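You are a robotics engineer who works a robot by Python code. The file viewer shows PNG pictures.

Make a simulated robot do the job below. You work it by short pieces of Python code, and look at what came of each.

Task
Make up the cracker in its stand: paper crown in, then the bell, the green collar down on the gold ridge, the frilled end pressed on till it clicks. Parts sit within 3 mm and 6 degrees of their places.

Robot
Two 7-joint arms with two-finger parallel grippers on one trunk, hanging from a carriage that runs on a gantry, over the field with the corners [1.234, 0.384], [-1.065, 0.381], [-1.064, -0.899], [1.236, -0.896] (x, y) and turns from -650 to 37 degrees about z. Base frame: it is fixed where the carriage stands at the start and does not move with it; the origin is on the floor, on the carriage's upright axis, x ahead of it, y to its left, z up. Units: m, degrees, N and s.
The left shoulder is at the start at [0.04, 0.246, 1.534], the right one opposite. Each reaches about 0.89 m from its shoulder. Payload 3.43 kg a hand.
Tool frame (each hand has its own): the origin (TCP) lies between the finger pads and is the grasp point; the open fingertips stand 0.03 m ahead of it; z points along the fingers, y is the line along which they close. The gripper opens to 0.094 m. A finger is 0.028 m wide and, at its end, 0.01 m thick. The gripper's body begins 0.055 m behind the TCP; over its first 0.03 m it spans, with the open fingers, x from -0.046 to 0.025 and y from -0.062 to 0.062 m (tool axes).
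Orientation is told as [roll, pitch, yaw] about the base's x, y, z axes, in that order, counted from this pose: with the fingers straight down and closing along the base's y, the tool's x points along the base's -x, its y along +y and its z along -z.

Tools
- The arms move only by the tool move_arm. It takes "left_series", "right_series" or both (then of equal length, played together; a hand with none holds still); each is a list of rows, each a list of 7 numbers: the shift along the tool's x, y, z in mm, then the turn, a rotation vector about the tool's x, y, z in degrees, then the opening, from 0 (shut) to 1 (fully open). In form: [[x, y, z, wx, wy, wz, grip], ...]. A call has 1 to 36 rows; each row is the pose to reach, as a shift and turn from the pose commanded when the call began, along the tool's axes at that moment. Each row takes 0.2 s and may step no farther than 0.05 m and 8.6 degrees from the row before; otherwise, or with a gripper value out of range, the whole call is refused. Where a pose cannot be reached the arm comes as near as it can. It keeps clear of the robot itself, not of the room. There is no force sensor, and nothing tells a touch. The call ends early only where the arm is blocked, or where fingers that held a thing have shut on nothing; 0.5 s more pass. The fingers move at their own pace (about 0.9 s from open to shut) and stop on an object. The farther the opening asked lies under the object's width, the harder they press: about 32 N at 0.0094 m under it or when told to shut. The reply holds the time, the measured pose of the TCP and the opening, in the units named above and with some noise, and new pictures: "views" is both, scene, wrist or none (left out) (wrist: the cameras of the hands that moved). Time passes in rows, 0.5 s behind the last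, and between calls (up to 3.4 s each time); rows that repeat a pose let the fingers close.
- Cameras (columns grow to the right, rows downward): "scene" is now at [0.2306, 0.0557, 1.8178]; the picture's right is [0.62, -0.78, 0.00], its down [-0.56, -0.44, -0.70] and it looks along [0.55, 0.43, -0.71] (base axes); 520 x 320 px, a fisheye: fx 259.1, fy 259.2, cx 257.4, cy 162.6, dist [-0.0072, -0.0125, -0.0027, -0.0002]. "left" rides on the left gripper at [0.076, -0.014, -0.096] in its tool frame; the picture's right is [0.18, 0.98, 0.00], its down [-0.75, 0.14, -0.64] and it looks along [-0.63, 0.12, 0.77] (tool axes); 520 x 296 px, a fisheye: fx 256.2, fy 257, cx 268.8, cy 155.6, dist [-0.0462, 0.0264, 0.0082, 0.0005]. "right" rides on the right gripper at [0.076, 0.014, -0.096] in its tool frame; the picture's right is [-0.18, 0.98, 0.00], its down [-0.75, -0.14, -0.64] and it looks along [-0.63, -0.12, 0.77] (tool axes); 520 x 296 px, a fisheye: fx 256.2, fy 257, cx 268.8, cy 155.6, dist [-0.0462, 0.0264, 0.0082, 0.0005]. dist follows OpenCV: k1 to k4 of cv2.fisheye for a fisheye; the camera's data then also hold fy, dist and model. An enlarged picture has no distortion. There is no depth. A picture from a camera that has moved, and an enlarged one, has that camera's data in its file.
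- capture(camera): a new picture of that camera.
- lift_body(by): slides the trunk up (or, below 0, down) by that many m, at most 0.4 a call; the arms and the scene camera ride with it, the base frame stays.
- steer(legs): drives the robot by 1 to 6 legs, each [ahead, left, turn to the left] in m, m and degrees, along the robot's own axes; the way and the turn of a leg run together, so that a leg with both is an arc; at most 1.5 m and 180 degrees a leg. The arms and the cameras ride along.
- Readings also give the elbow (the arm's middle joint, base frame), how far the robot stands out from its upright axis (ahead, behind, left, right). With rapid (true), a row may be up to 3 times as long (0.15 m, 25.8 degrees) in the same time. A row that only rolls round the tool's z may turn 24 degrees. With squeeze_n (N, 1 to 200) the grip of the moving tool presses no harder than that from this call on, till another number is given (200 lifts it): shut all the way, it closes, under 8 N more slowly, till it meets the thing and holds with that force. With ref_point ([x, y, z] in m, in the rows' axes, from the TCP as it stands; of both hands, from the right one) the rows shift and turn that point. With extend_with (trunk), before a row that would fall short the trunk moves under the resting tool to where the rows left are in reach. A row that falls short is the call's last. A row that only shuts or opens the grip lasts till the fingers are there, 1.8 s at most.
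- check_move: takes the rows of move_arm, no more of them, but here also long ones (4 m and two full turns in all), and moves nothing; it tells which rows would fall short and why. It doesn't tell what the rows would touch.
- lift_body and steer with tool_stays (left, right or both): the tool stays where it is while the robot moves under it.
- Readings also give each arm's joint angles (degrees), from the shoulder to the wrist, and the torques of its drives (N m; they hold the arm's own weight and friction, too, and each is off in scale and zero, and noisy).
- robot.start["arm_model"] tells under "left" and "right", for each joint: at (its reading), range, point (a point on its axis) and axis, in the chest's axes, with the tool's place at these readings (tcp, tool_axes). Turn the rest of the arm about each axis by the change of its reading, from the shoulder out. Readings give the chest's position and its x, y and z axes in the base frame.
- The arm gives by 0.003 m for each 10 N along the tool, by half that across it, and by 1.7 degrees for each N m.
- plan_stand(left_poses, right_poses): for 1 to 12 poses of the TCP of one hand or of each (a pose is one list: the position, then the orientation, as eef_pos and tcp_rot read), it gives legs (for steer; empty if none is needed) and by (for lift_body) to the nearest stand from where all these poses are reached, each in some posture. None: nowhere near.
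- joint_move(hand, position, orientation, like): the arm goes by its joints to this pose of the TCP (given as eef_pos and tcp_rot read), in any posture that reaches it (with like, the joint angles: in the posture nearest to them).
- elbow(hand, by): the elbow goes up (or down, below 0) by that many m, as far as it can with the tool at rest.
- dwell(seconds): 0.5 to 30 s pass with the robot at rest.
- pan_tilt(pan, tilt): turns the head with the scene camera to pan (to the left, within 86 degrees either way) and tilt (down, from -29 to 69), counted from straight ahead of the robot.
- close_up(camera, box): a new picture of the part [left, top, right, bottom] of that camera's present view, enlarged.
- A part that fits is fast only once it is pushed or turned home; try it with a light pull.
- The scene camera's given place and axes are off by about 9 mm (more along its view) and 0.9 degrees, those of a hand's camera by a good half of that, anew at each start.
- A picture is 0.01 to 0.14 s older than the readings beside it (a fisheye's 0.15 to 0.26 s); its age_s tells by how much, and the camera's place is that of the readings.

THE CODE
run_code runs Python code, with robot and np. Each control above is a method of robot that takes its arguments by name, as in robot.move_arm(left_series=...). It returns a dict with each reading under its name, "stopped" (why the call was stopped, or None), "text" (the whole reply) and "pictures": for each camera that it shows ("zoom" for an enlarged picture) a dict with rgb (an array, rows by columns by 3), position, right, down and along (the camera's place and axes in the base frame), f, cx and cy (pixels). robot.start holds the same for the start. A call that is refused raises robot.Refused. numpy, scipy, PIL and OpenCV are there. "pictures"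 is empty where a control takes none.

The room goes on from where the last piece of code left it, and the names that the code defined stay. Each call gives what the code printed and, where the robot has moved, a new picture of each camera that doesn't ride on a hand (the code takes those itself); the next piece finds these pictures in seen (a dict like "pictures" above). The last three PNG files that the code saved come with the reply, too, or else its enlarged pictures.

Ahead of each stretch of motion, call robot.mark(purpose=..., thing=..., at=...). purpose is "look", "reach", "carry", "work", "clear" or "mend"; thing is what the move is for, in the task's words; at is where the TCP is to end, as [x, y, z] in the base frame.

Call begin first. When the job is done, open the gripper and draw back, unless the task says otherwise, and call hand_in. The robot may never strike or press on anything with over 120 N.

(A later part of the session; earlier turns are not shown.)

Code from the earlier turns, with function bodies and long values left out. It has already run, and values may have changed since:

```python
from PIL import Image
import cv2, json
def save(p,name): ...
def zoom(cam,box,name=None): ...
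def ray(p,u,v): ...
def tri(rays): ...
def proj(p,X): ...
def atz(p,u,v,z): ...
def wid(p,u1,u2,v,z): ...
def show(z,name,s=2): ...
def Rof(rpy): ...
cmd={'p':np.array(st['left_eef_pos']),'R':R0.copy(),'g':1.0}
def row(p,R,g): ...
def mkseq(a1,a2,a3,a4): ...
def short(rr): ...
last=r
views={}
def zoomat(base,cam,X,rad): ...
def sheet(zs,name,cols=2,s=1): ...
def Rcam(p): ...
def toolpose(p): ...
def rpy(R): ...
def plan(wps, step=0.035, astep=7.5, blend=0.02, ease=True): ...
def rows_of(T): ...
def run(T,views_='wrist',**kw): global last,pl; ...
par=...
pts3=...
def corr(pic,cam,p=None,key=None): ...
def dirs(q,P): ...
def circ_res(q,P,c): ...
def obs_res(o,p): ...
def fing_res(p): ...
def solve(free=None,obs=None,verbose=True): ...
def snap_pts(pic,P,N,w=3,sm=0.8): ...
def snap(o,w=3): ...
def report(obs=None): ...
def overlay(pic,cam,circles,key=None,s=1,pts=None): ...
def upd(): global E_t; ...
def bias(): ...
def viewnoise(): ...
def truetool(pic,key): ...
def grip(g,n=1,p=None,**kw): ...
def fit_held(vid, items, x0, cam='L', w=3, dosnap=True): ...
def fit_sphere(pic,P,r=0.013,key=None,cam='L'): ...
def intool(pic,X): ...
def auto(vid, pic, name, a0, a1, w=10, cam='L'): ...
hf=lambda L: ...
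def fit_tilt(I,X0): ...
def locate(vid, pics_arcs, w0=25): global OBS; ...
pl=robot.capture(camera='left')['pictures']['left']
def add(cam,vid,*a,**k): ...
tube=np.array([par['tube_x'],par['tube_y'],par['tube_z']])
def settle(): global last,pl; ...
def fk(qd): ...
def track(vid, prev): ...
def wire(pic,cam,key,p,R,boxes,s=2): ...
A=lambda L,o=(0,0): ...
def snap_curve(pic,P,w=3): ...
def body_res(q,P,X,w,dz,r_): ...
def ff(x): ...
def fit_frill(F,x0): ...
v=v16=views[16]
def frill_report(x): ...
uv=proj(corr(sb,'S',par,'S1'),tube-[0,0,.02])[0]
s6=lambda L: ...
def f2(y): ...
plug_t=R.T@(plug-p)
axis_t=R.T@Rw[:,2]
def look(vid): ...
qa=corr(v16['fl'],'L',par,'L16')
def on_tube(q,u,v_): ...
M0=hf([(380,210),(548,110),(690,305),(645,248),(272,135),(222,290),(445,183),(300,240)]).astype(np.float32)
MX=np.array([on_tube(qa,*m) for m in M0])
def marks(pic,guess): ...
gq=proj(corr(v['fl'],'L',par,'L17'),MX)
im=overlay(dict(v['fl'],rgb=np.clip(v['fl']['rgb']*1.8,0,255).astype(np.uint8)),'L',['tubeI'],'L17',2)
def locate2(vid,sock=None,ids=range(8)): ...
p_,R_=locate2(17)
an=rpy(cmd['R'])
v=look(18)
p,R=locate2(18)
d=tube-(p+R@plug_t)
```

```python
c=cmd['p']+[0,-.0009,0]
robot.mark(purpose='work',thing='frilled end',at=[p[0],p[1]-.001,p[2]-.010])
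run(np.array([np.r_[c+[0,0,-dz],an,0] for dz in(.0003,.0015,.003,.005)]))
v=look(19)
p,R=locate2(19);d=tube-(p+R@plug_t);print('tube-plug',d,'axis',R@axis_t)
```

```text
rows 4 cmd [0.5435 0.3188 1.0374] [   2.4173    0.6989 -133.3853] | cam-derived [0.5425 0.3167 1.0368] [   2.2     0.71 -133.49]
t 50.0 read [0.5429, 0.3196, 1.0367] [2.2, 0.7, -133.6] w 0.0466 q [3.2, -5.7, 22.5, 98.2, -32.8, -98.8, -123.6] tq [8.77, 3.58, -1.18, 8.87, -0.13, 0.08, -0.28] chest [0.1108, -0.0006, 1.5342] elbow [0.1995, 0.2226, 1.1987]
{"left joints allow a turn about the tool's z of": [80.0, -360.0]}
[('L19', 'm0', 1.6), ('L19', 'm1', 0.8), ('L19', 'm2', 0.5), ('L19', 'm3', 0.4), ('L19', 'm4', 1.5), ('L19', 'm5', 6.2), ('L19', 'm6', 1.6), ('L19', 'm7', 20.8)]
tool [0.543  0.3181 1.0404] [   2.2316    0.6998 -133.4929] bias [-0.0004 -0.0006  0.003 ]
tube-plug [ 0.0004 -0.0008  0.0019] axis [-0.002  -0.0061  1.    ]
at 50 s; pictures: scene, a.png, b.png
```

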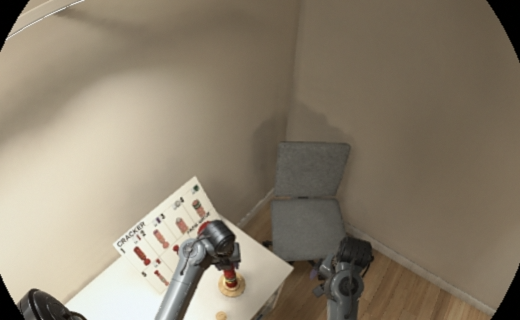

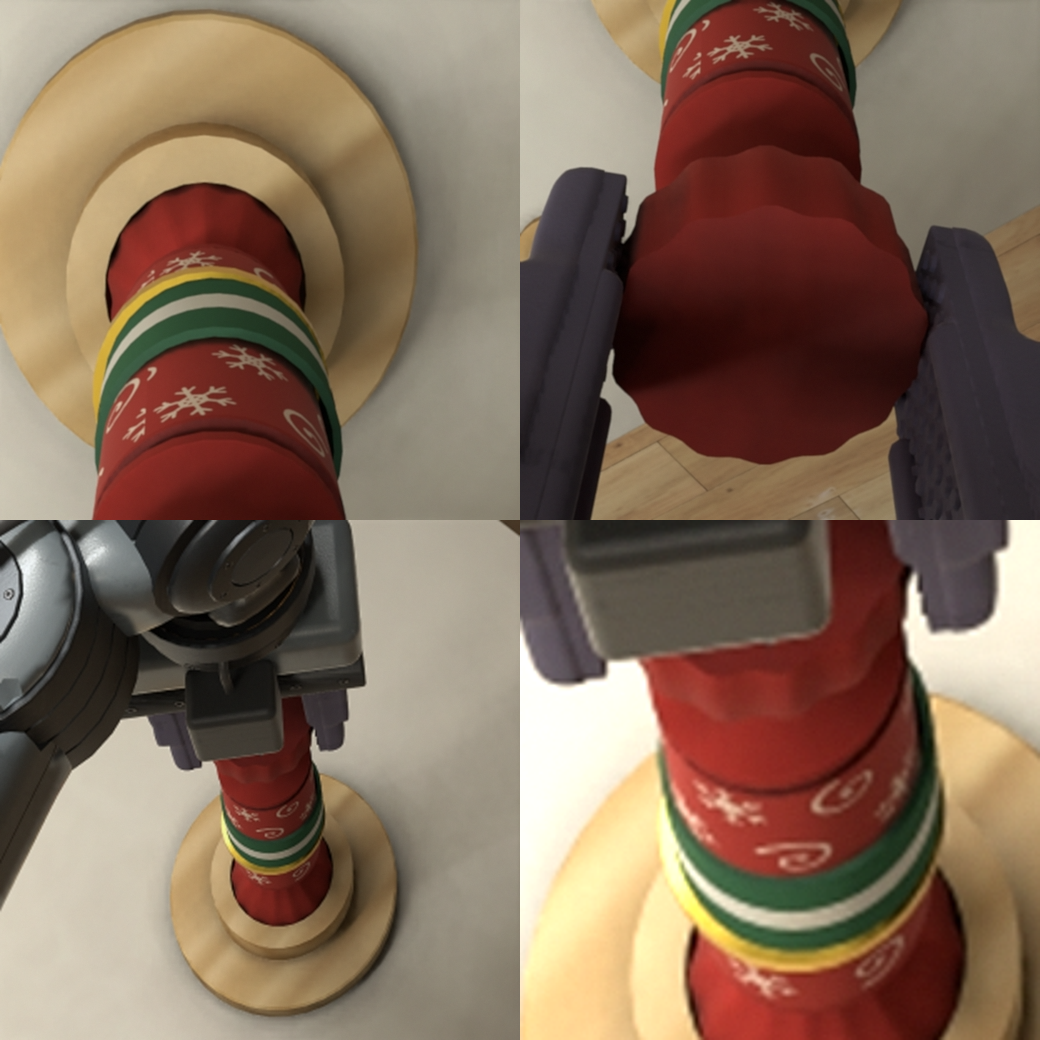

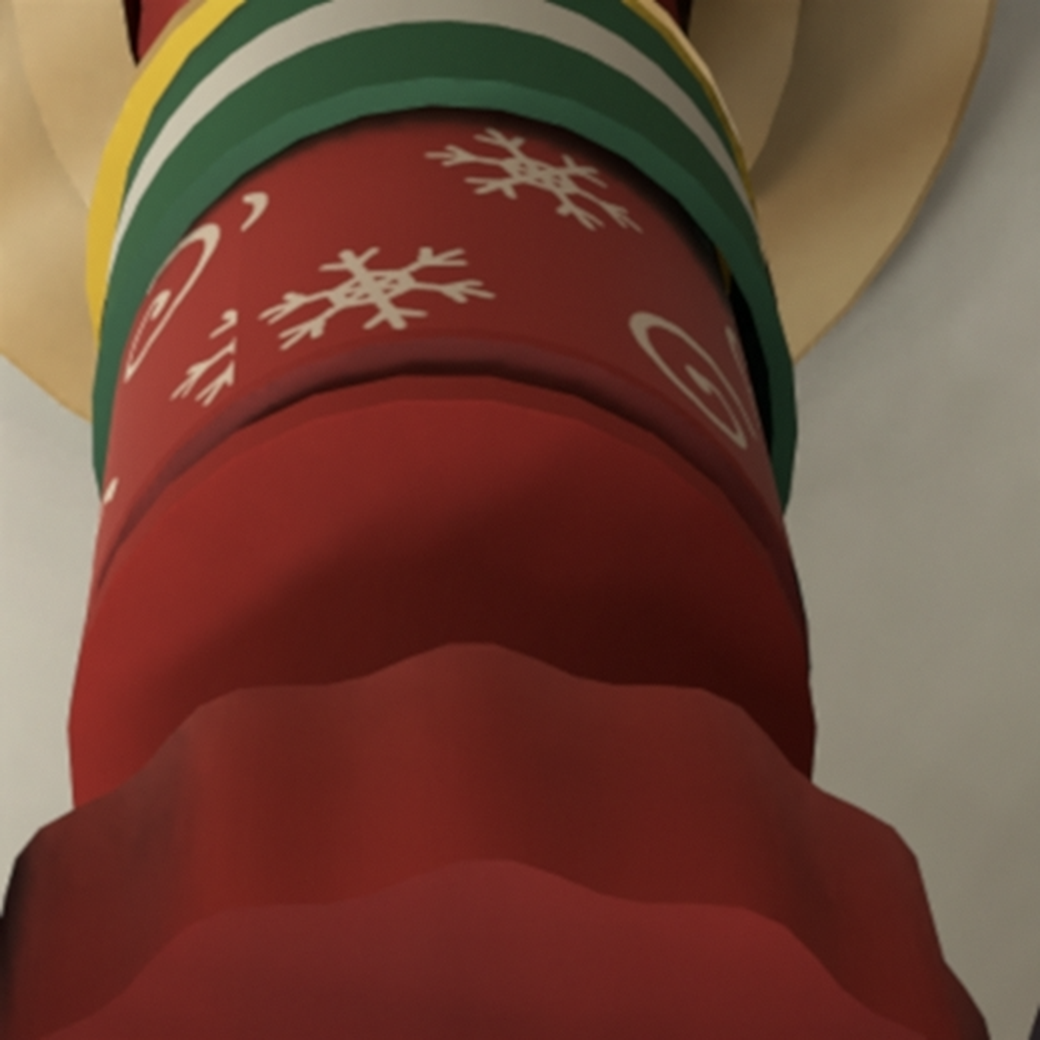

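```python
def jac(qd):
    J=np.zeros((3,7));p0=fk(qd)[0]
    for i in range(7):
        q=np.array(qd,float);q[i]+=.01;J[:,i]=(fk(q)[0]-p0)/np.radians(.01)
    return J
tq0=np.array([9.35,3.55,-1.45,8.8,-.13,.02,-.27])
def force(r):
    W=np.array([1/.4,1/.4,1/.25,1/.2,1/.1,1/.1,1/.1])
    return np.linalg.lstsq(jac(r['left_joint angles']).T*W[:,None],-(np.array(r['left_joint torques'])-tq0)*W,rcond=None)[0].round(1)
c=cmd['p'].copy()
r=run(np.array([np.r_[c+[0.0002,-0.0004,-dz],an,0] for dz in(.002,.004,.006,.008,.010,.011,.011)]));print('force',force(r))
v=look(20)
```

```text
rows 7 cmd [0.5437 0.3184 1.0264] [   2.4173    0.6989 -133.3853] | cam-derived [0.5459 0.3166 1.033 ] [   2.12    0.58 -133.41]
t 51.5 read [0.5454, 0.3188, 1.0329] [2.0, 0.5, -133.4] w 0.0466 q [3.6, -5.2, 22.1, 97.1, -32.7, -98.5, -123.1] tq [5.57, 2.81, -1.38, 4.25, -0.22, 0.97, -0.28] chest [0.111, -0.0002, 1.5344] elbow [0.1991, 0.2275, 1.197]
{"left joints allow a turn about the tool's z of": [80.0, -360.0]}
force [-5.4 -0.2 15.4]
at 52 s; pictures: scene, a.png, b.png
```

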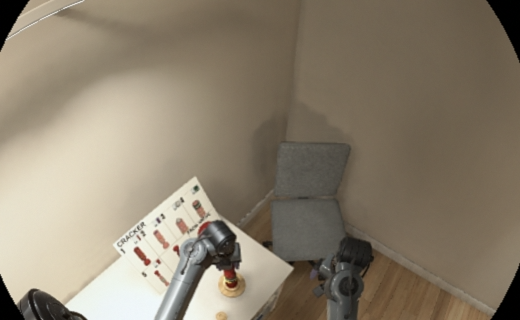

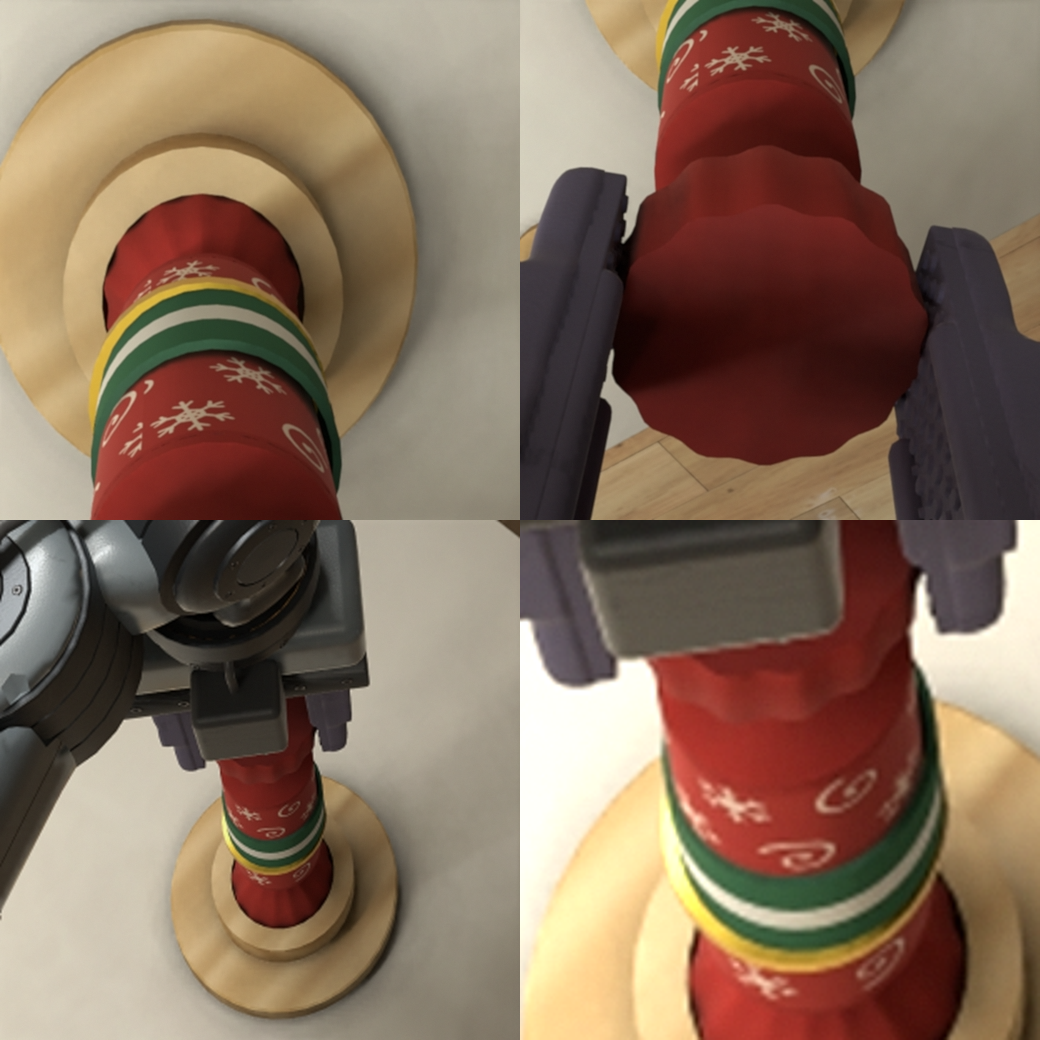

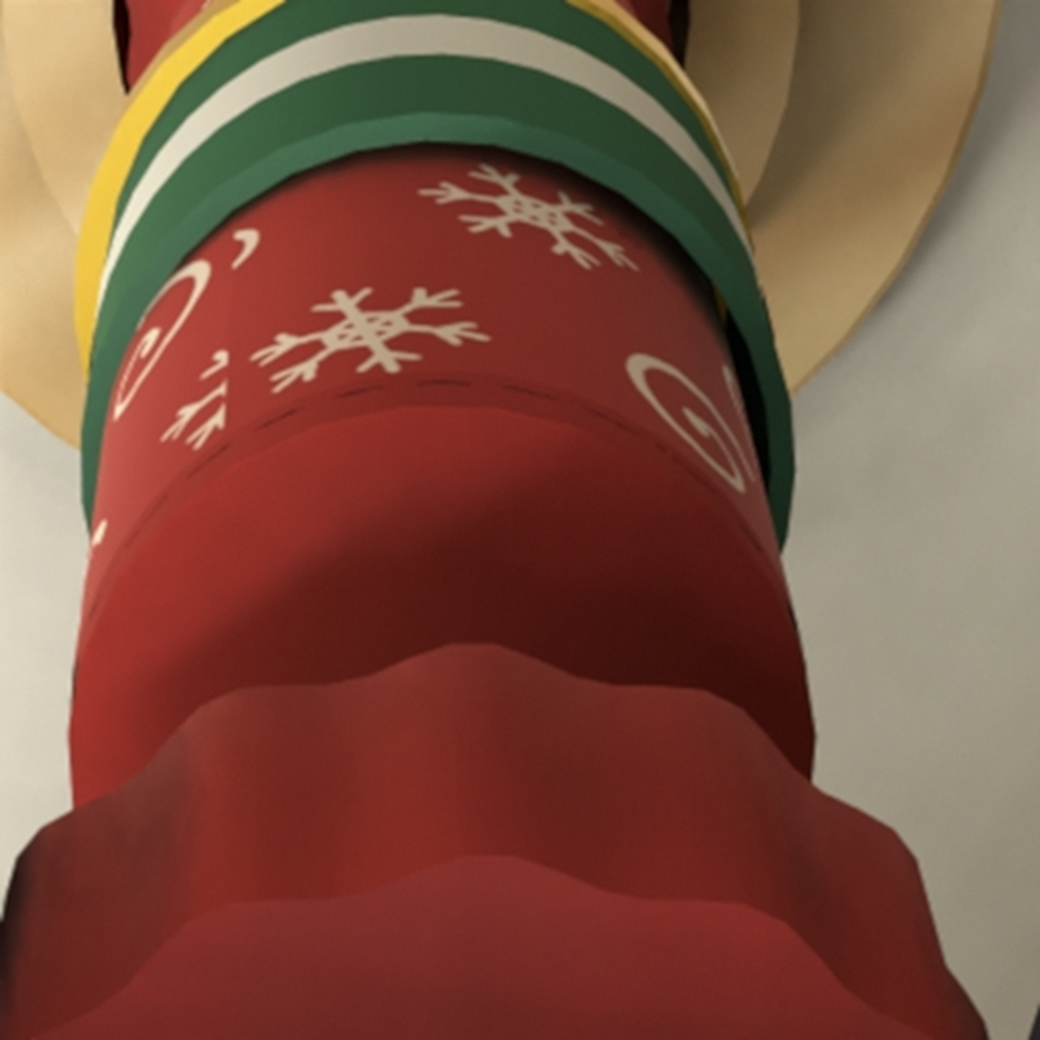

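```python
c=cmd['p'].copy()
r=run(np.array([np.r_[c+d_,an,0] for d_ in([-.001,0,-.002],[-.002,0,-.004],[-.002,0,-.004])]));print('force',force(r))
za=zoom('left',[235,45,305,115])
robot.mark(purpose='work',thing='frilled end',at=[0.544,0.317,1.038])
n_=np.array([c[0]+.0003,c[1],1.0330])
c=cmd['p'].copy()
r=run(np.array([np.r_[q_,an,0] for q_ in(c*.65+n_*.35,c*.3+n_*.7,n_,n_+[0,0,.0025],n_+[0,0,.0045],n_+[0,0,.0045],n_+[0,0,.0045])]));print('force',force(r))
v=look(21);show(za,'c.png',1)
```

```text
rows 3 cmd [0.5417 0.3184 1.0224] [   2.4173    0.6989 -133.3853] | cam-derived [0.5445 0.3172 1.0333] [   2.22    0.71 -133.46]
t 52.2 read [0.5439, 0.3194, 1.0343] [2.0, 0.8, -133.4] w 0.0463 q [3.3, -5.2, 22.1, 97.4, -32.8, -98.2, -123.1] tq [2.83, 2.23, 0.64, 1.52, -0.11, 0.88, -0.36] chest [0.1112, -0.0001, 1.5344] elbow [0.1981, 0.2268, 1.1949]
{"left joints allow a turn about the tool's z of": [80.0, -360.0]}
force [-5.8 -2.9 24. ]
rows 7 cmd [0.544  0.3184 1.0375] [   2.4173    0.6989 -133.3853] | cam-derived [0.5428 0.3152 1.037 ] [   2.29    0.52 -133.47]
t 54.6 read [0.5433, 0.3183, 1.0372] [2.2, 0.7, -133.5] w 0.0463 q [3.4, -5.8, 22.5, 98.2, -33.1, -99.0, -123.4] tq [9.01, 2.12, -1.6, 8.25, -0.26, 0.11, -0.31] chest [0.1108, -0.0004, 1.5342] elbow [0.2004, 0.2224, 1.1983]
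{"left joints allow a turn about the tool's z of": [80.0, -360.0]}
force [-0.2  1.5  1.3]
at 55 s; pictures: scene, a.png, b.png, c.png
```

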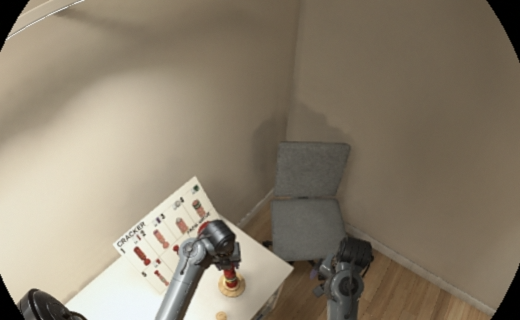

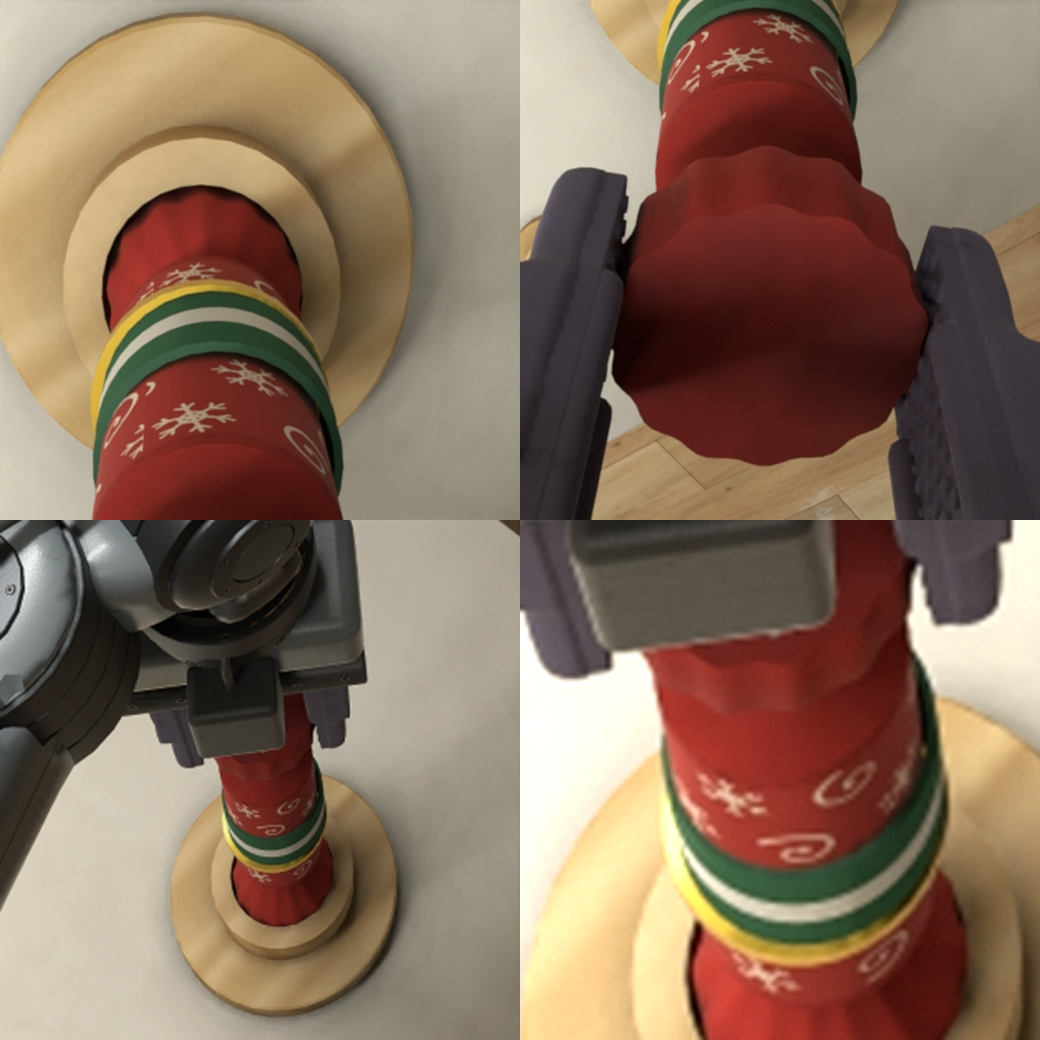

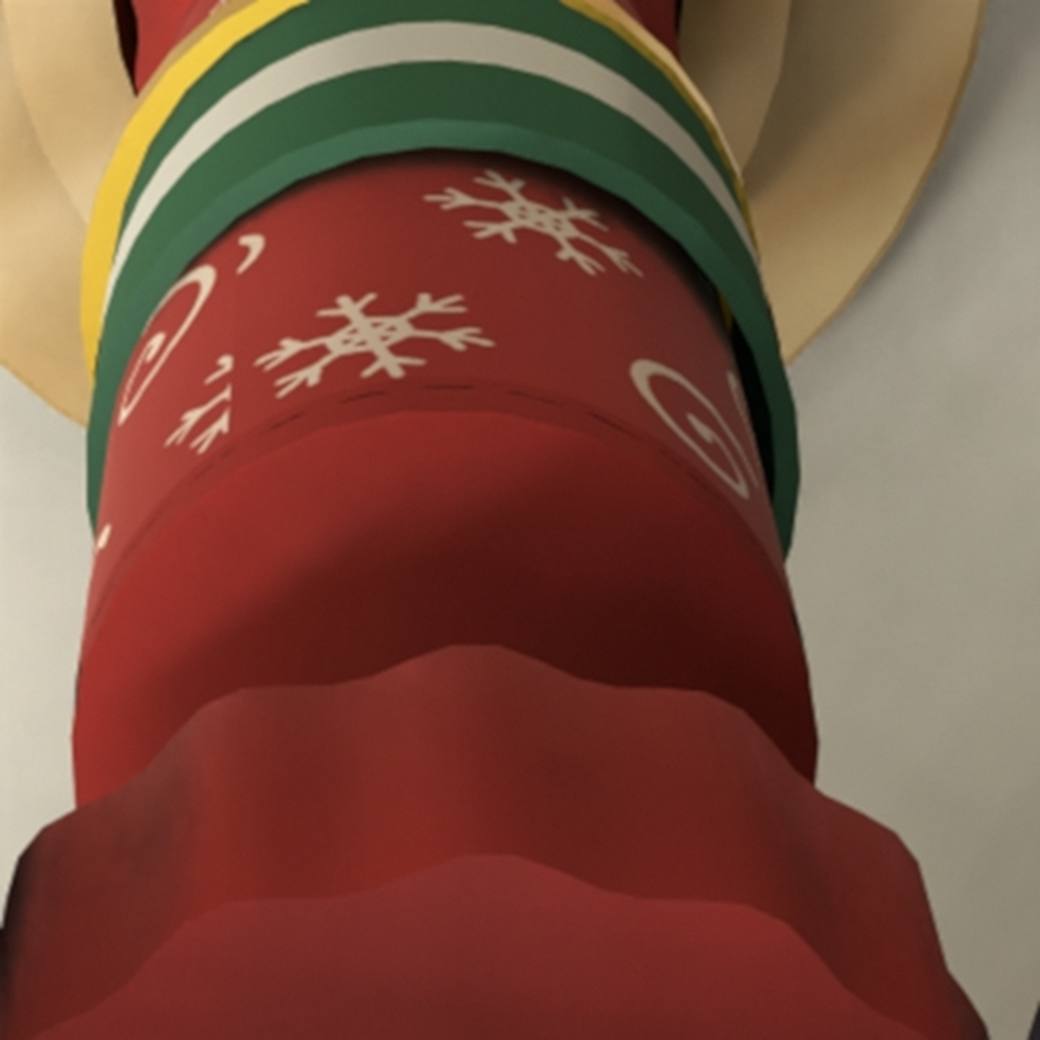

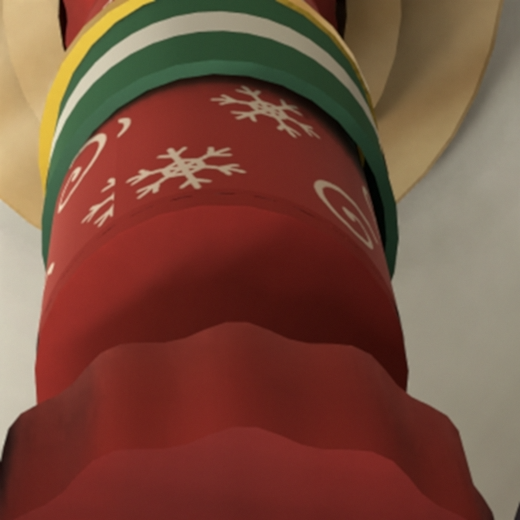

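```python
robot.mark(purpose='work',thing='cracker',at=[0.544,0.317,1.033])
r=run(np.array([np.r_[q_,an,0] for q_ in(n_+[0,0.0002,.002],n_+[0,.0004,0],n_+[0,.0004,-.0008])]));print('force',force(r))
robot.mark(purpose='clear',thing='frilled end',at=[0.47,0.40,1.10])
grip(.75)
c=cmd['p'].copy()
T=plan([(c+[0,0,.042],[1,0,-130],.75),([0.47,0.40,1.10],[0,0,-100],.75)],blend=.012,step=.03)
ck=robot.check_move(left_series=rows_of(T))['text'];print(ck);print(T[:,:3])
if ck.startswith('every'):
    run(T)
    V={'base':pl,'read':last};V['all']=zoomat(pl,'left',tube-[0,0,.06],.12);V['collar']=zoomat(pl,'left',tube-[0,0,.05],.05);V['s2']=zoom('scene',[uv[0]-15,uv[1]-15,uv[0]+15,uv[1]+15]);V['s']=zoom('scene',[170,220,280,320]);views[22]=V
    sheet([V[k] for k in('all','collar','s2','s')],'a.png');show(pl,'b.png')
```

```text
rows 3 cmd [0.544  0.3188 1.0322] [   2.4173    0.6989 -133.3853] | cam-derived [0.5442 0.3149 1.0345] [   2.25    0.51 -133.48]
t 55.7 read [0.5439, 0.3173, 1.034] [2.2, 0.6, -133.4] w 0.0463 q [3.3, -5.5, 22.3, 97.5, -33.1, -98.4, -123.1] tq [8.21, 2.81, -1.98, 8.12, -0.09, 0.23, -0.24] chest [0.1109, -0.0004, 1.5342] elbow [0.196, 0.2263, 1.1962]
{"left joints allow a turn about the tool's z of": [80.0, -360.0]}
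force [-0.7  1.2  2.3]
rows 1 cmd [0.544  0.3188 1.0322] [   2.4173    0.6989 -133.3853] | cam-derived [0.5427 0.3146 1.0341] [   2.33    0.61 -133.45]
t 56.9 read [0.5444, 0.3171, 1.0328] [2.2, 0.7, -133.5] w 0.0704 q [3.2, -5.4, 22.1, 97.5, -33.1, -98.2, -122.9] tq [9.34, 3.37, -1.23, 8.79, -0.11, -0.04, -0.28] chest [0.1108, -0.0006, 1.5342] elbow [0.1957, 0.2282, 1.1998]
{"left joints allow a turn about the tool's z of": [80.0, -360.0]}
every row is in reach
[[0.544  0.3188 1.0424]
 [0.544  0.3188 1.0629]
 [0.533  0.3309 1.078 ]
 [0.5172 0.3481 1.0835]
 [0.5015 0.3654 1.089 ]
 [0.4857 0.3827 1.0945]
 [0.4752 0.3942 1.0982]
 [0.47   0.4    1.1   ]]
rows 8 cmd [0.47 0.4  1.1 ] [   0.    0. -100.] | cam-derived [0.469  0.399  1.0996] [ -0.02  -0.35 -99.99]
t 59.0 read [0.468, 0.3993, 1.0998] [-0.1, -0.3, -100.0] w 0.0704 q [0.5, -8.6, 34.7, 114.3, -20.1, -111.3, -116.3] tq [6.73, 5.34, -1.69, 8.75, -0.22, 0.01, -0.23] chest [0.1108, -0.0006, 1.5339] elbow [0.1809, 0.216, 1.1974]
{"left joints allow a turn about the tool's z of": [60.0, -80.0]}
at 59 s; pictures: scene, a.png, b.png
```

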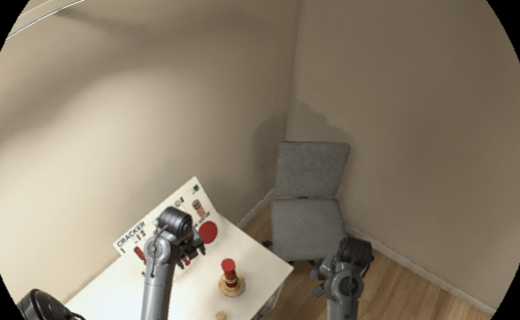

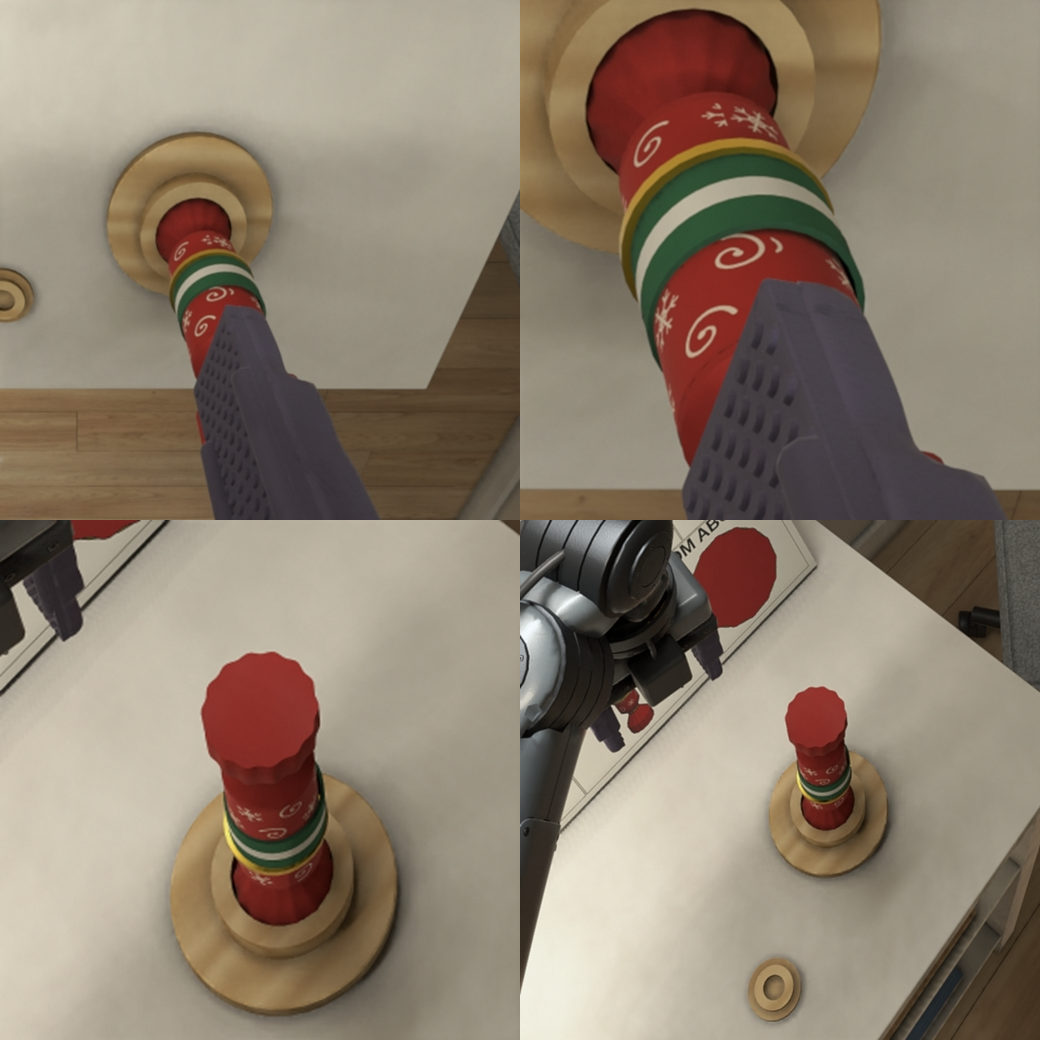

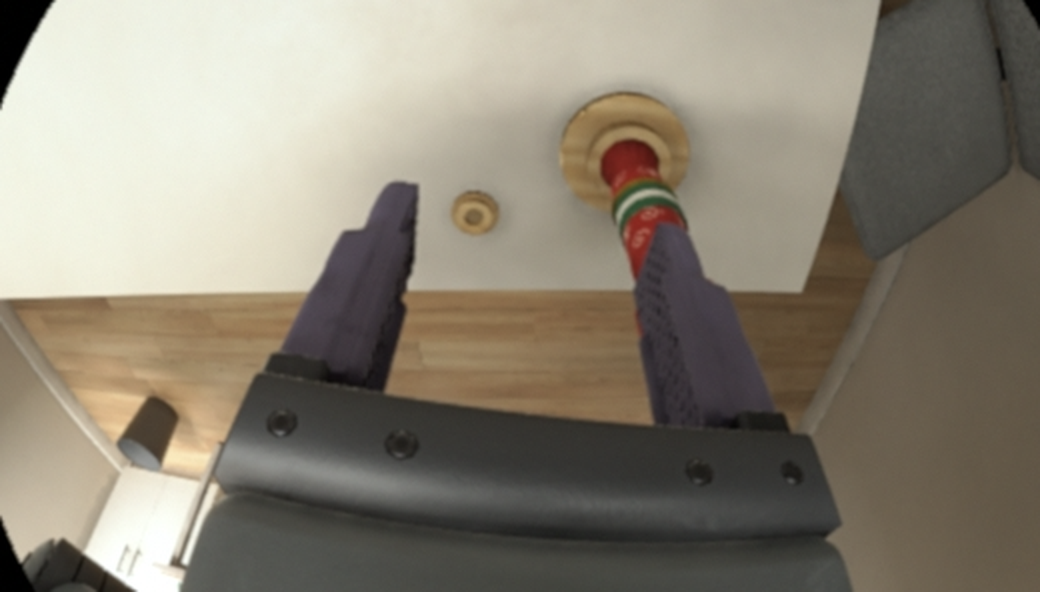

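```python
v=views[22]
locate(22,[(v['collar'],'sockO',A([(600,200),(560,155),(549,100),(572,40),(620,3)],(520,0))),(v['collar'],'sockI',A([(600,155),(585,105),(610,42),(690,9),(755,35),(777,88)],(520,0)))])
C=[(tube[0],tube[1],.901,.0235),(tube[0],tube[1],.931,.0223),(tube[0],tube[1],tube[2],.02),(tube[0],tube[1],tube[2]+.0578,.024),'sockI']
Image.fromarray(overlay(v['collar'],'L',C,'L22',2)).save('a.png');Image.fromarray(overlay(v['s2'],'S',C,'S16',2)).save('b.png')
```

```text
[('L22', 'sockO', 0.4), ('L22', 'sockI', 0.2)]
tool [0.4685 0.4    1.1   ] [ -0.0197  -0.3422 -99.9898] bias [-0.0015 -0.     -0.    ]
at 59 s; pictures: a.png, b.png
```

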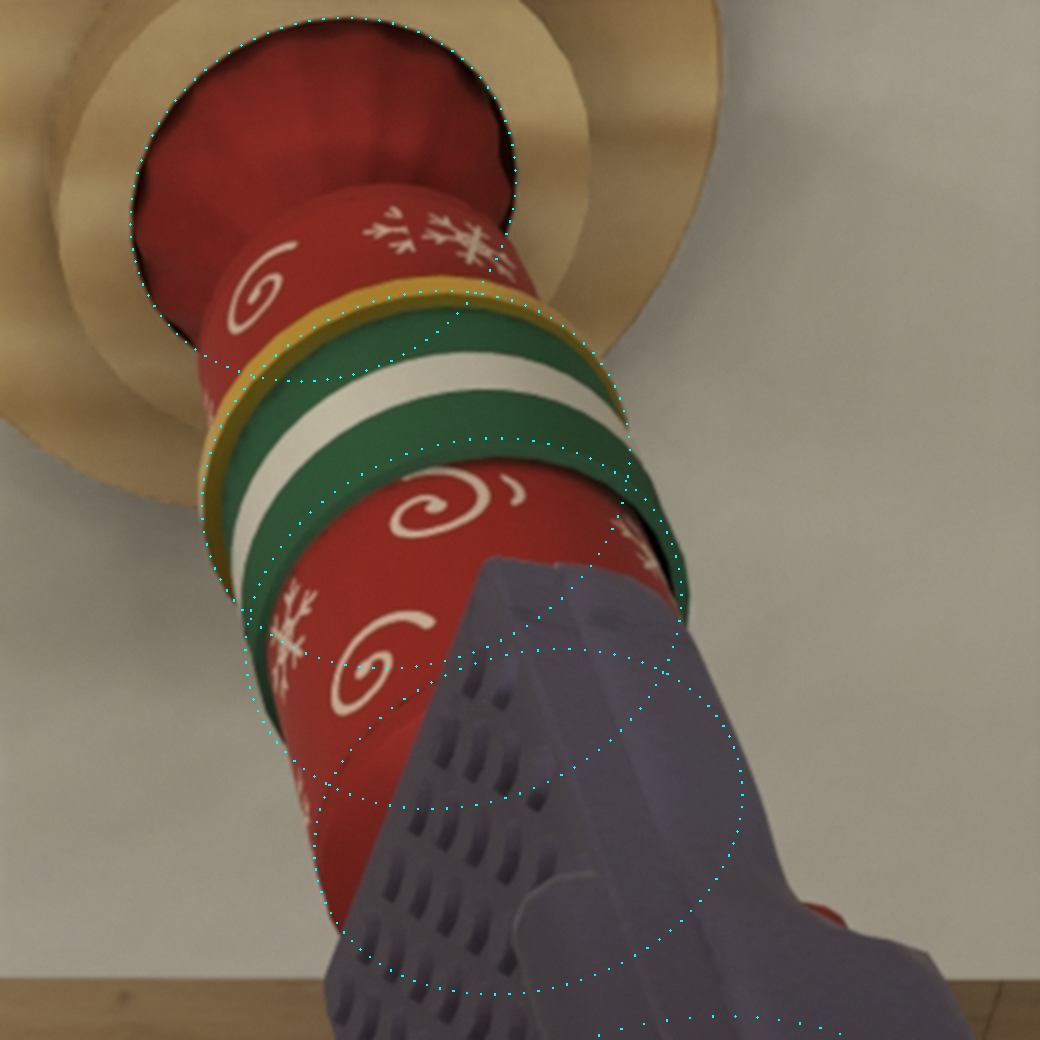

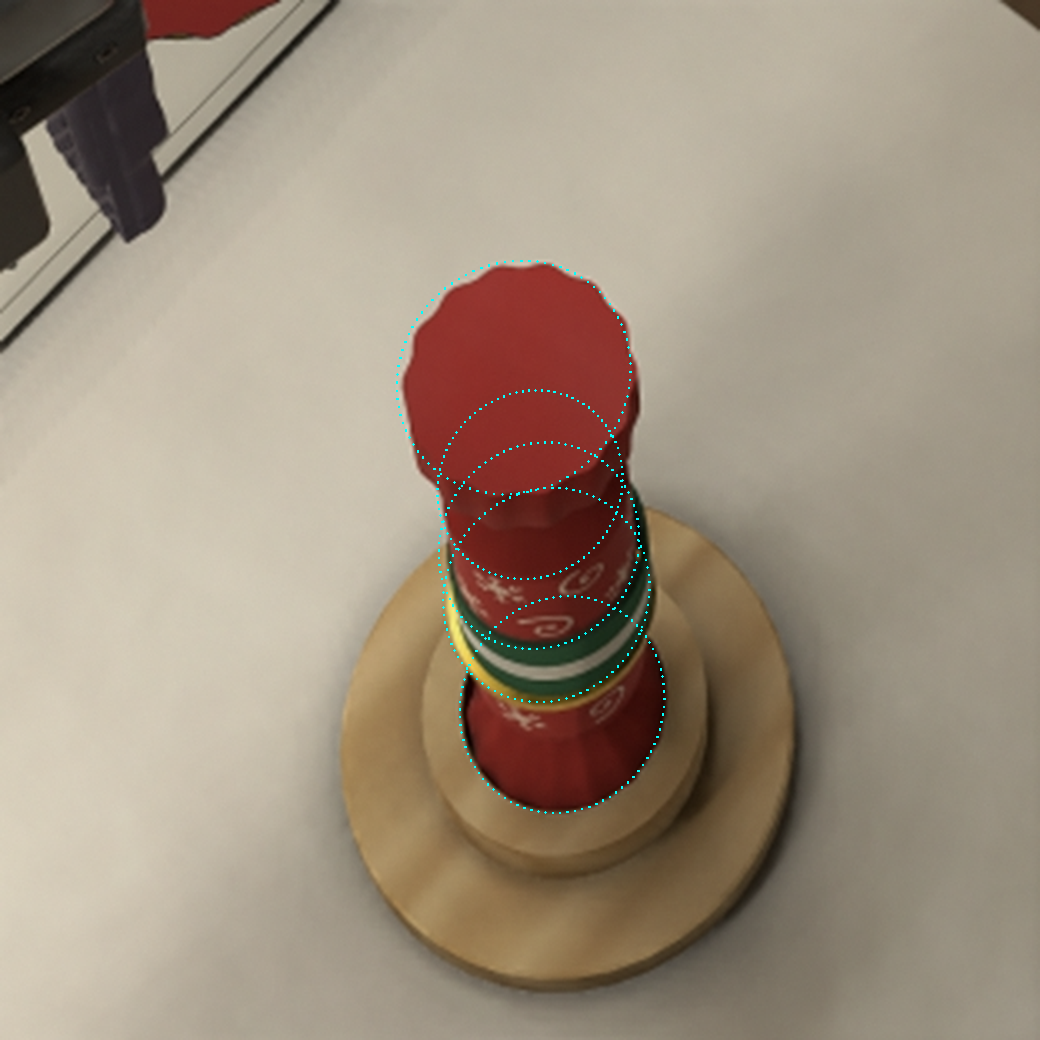

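Request:
hand_in()

```text
Handed in.
```

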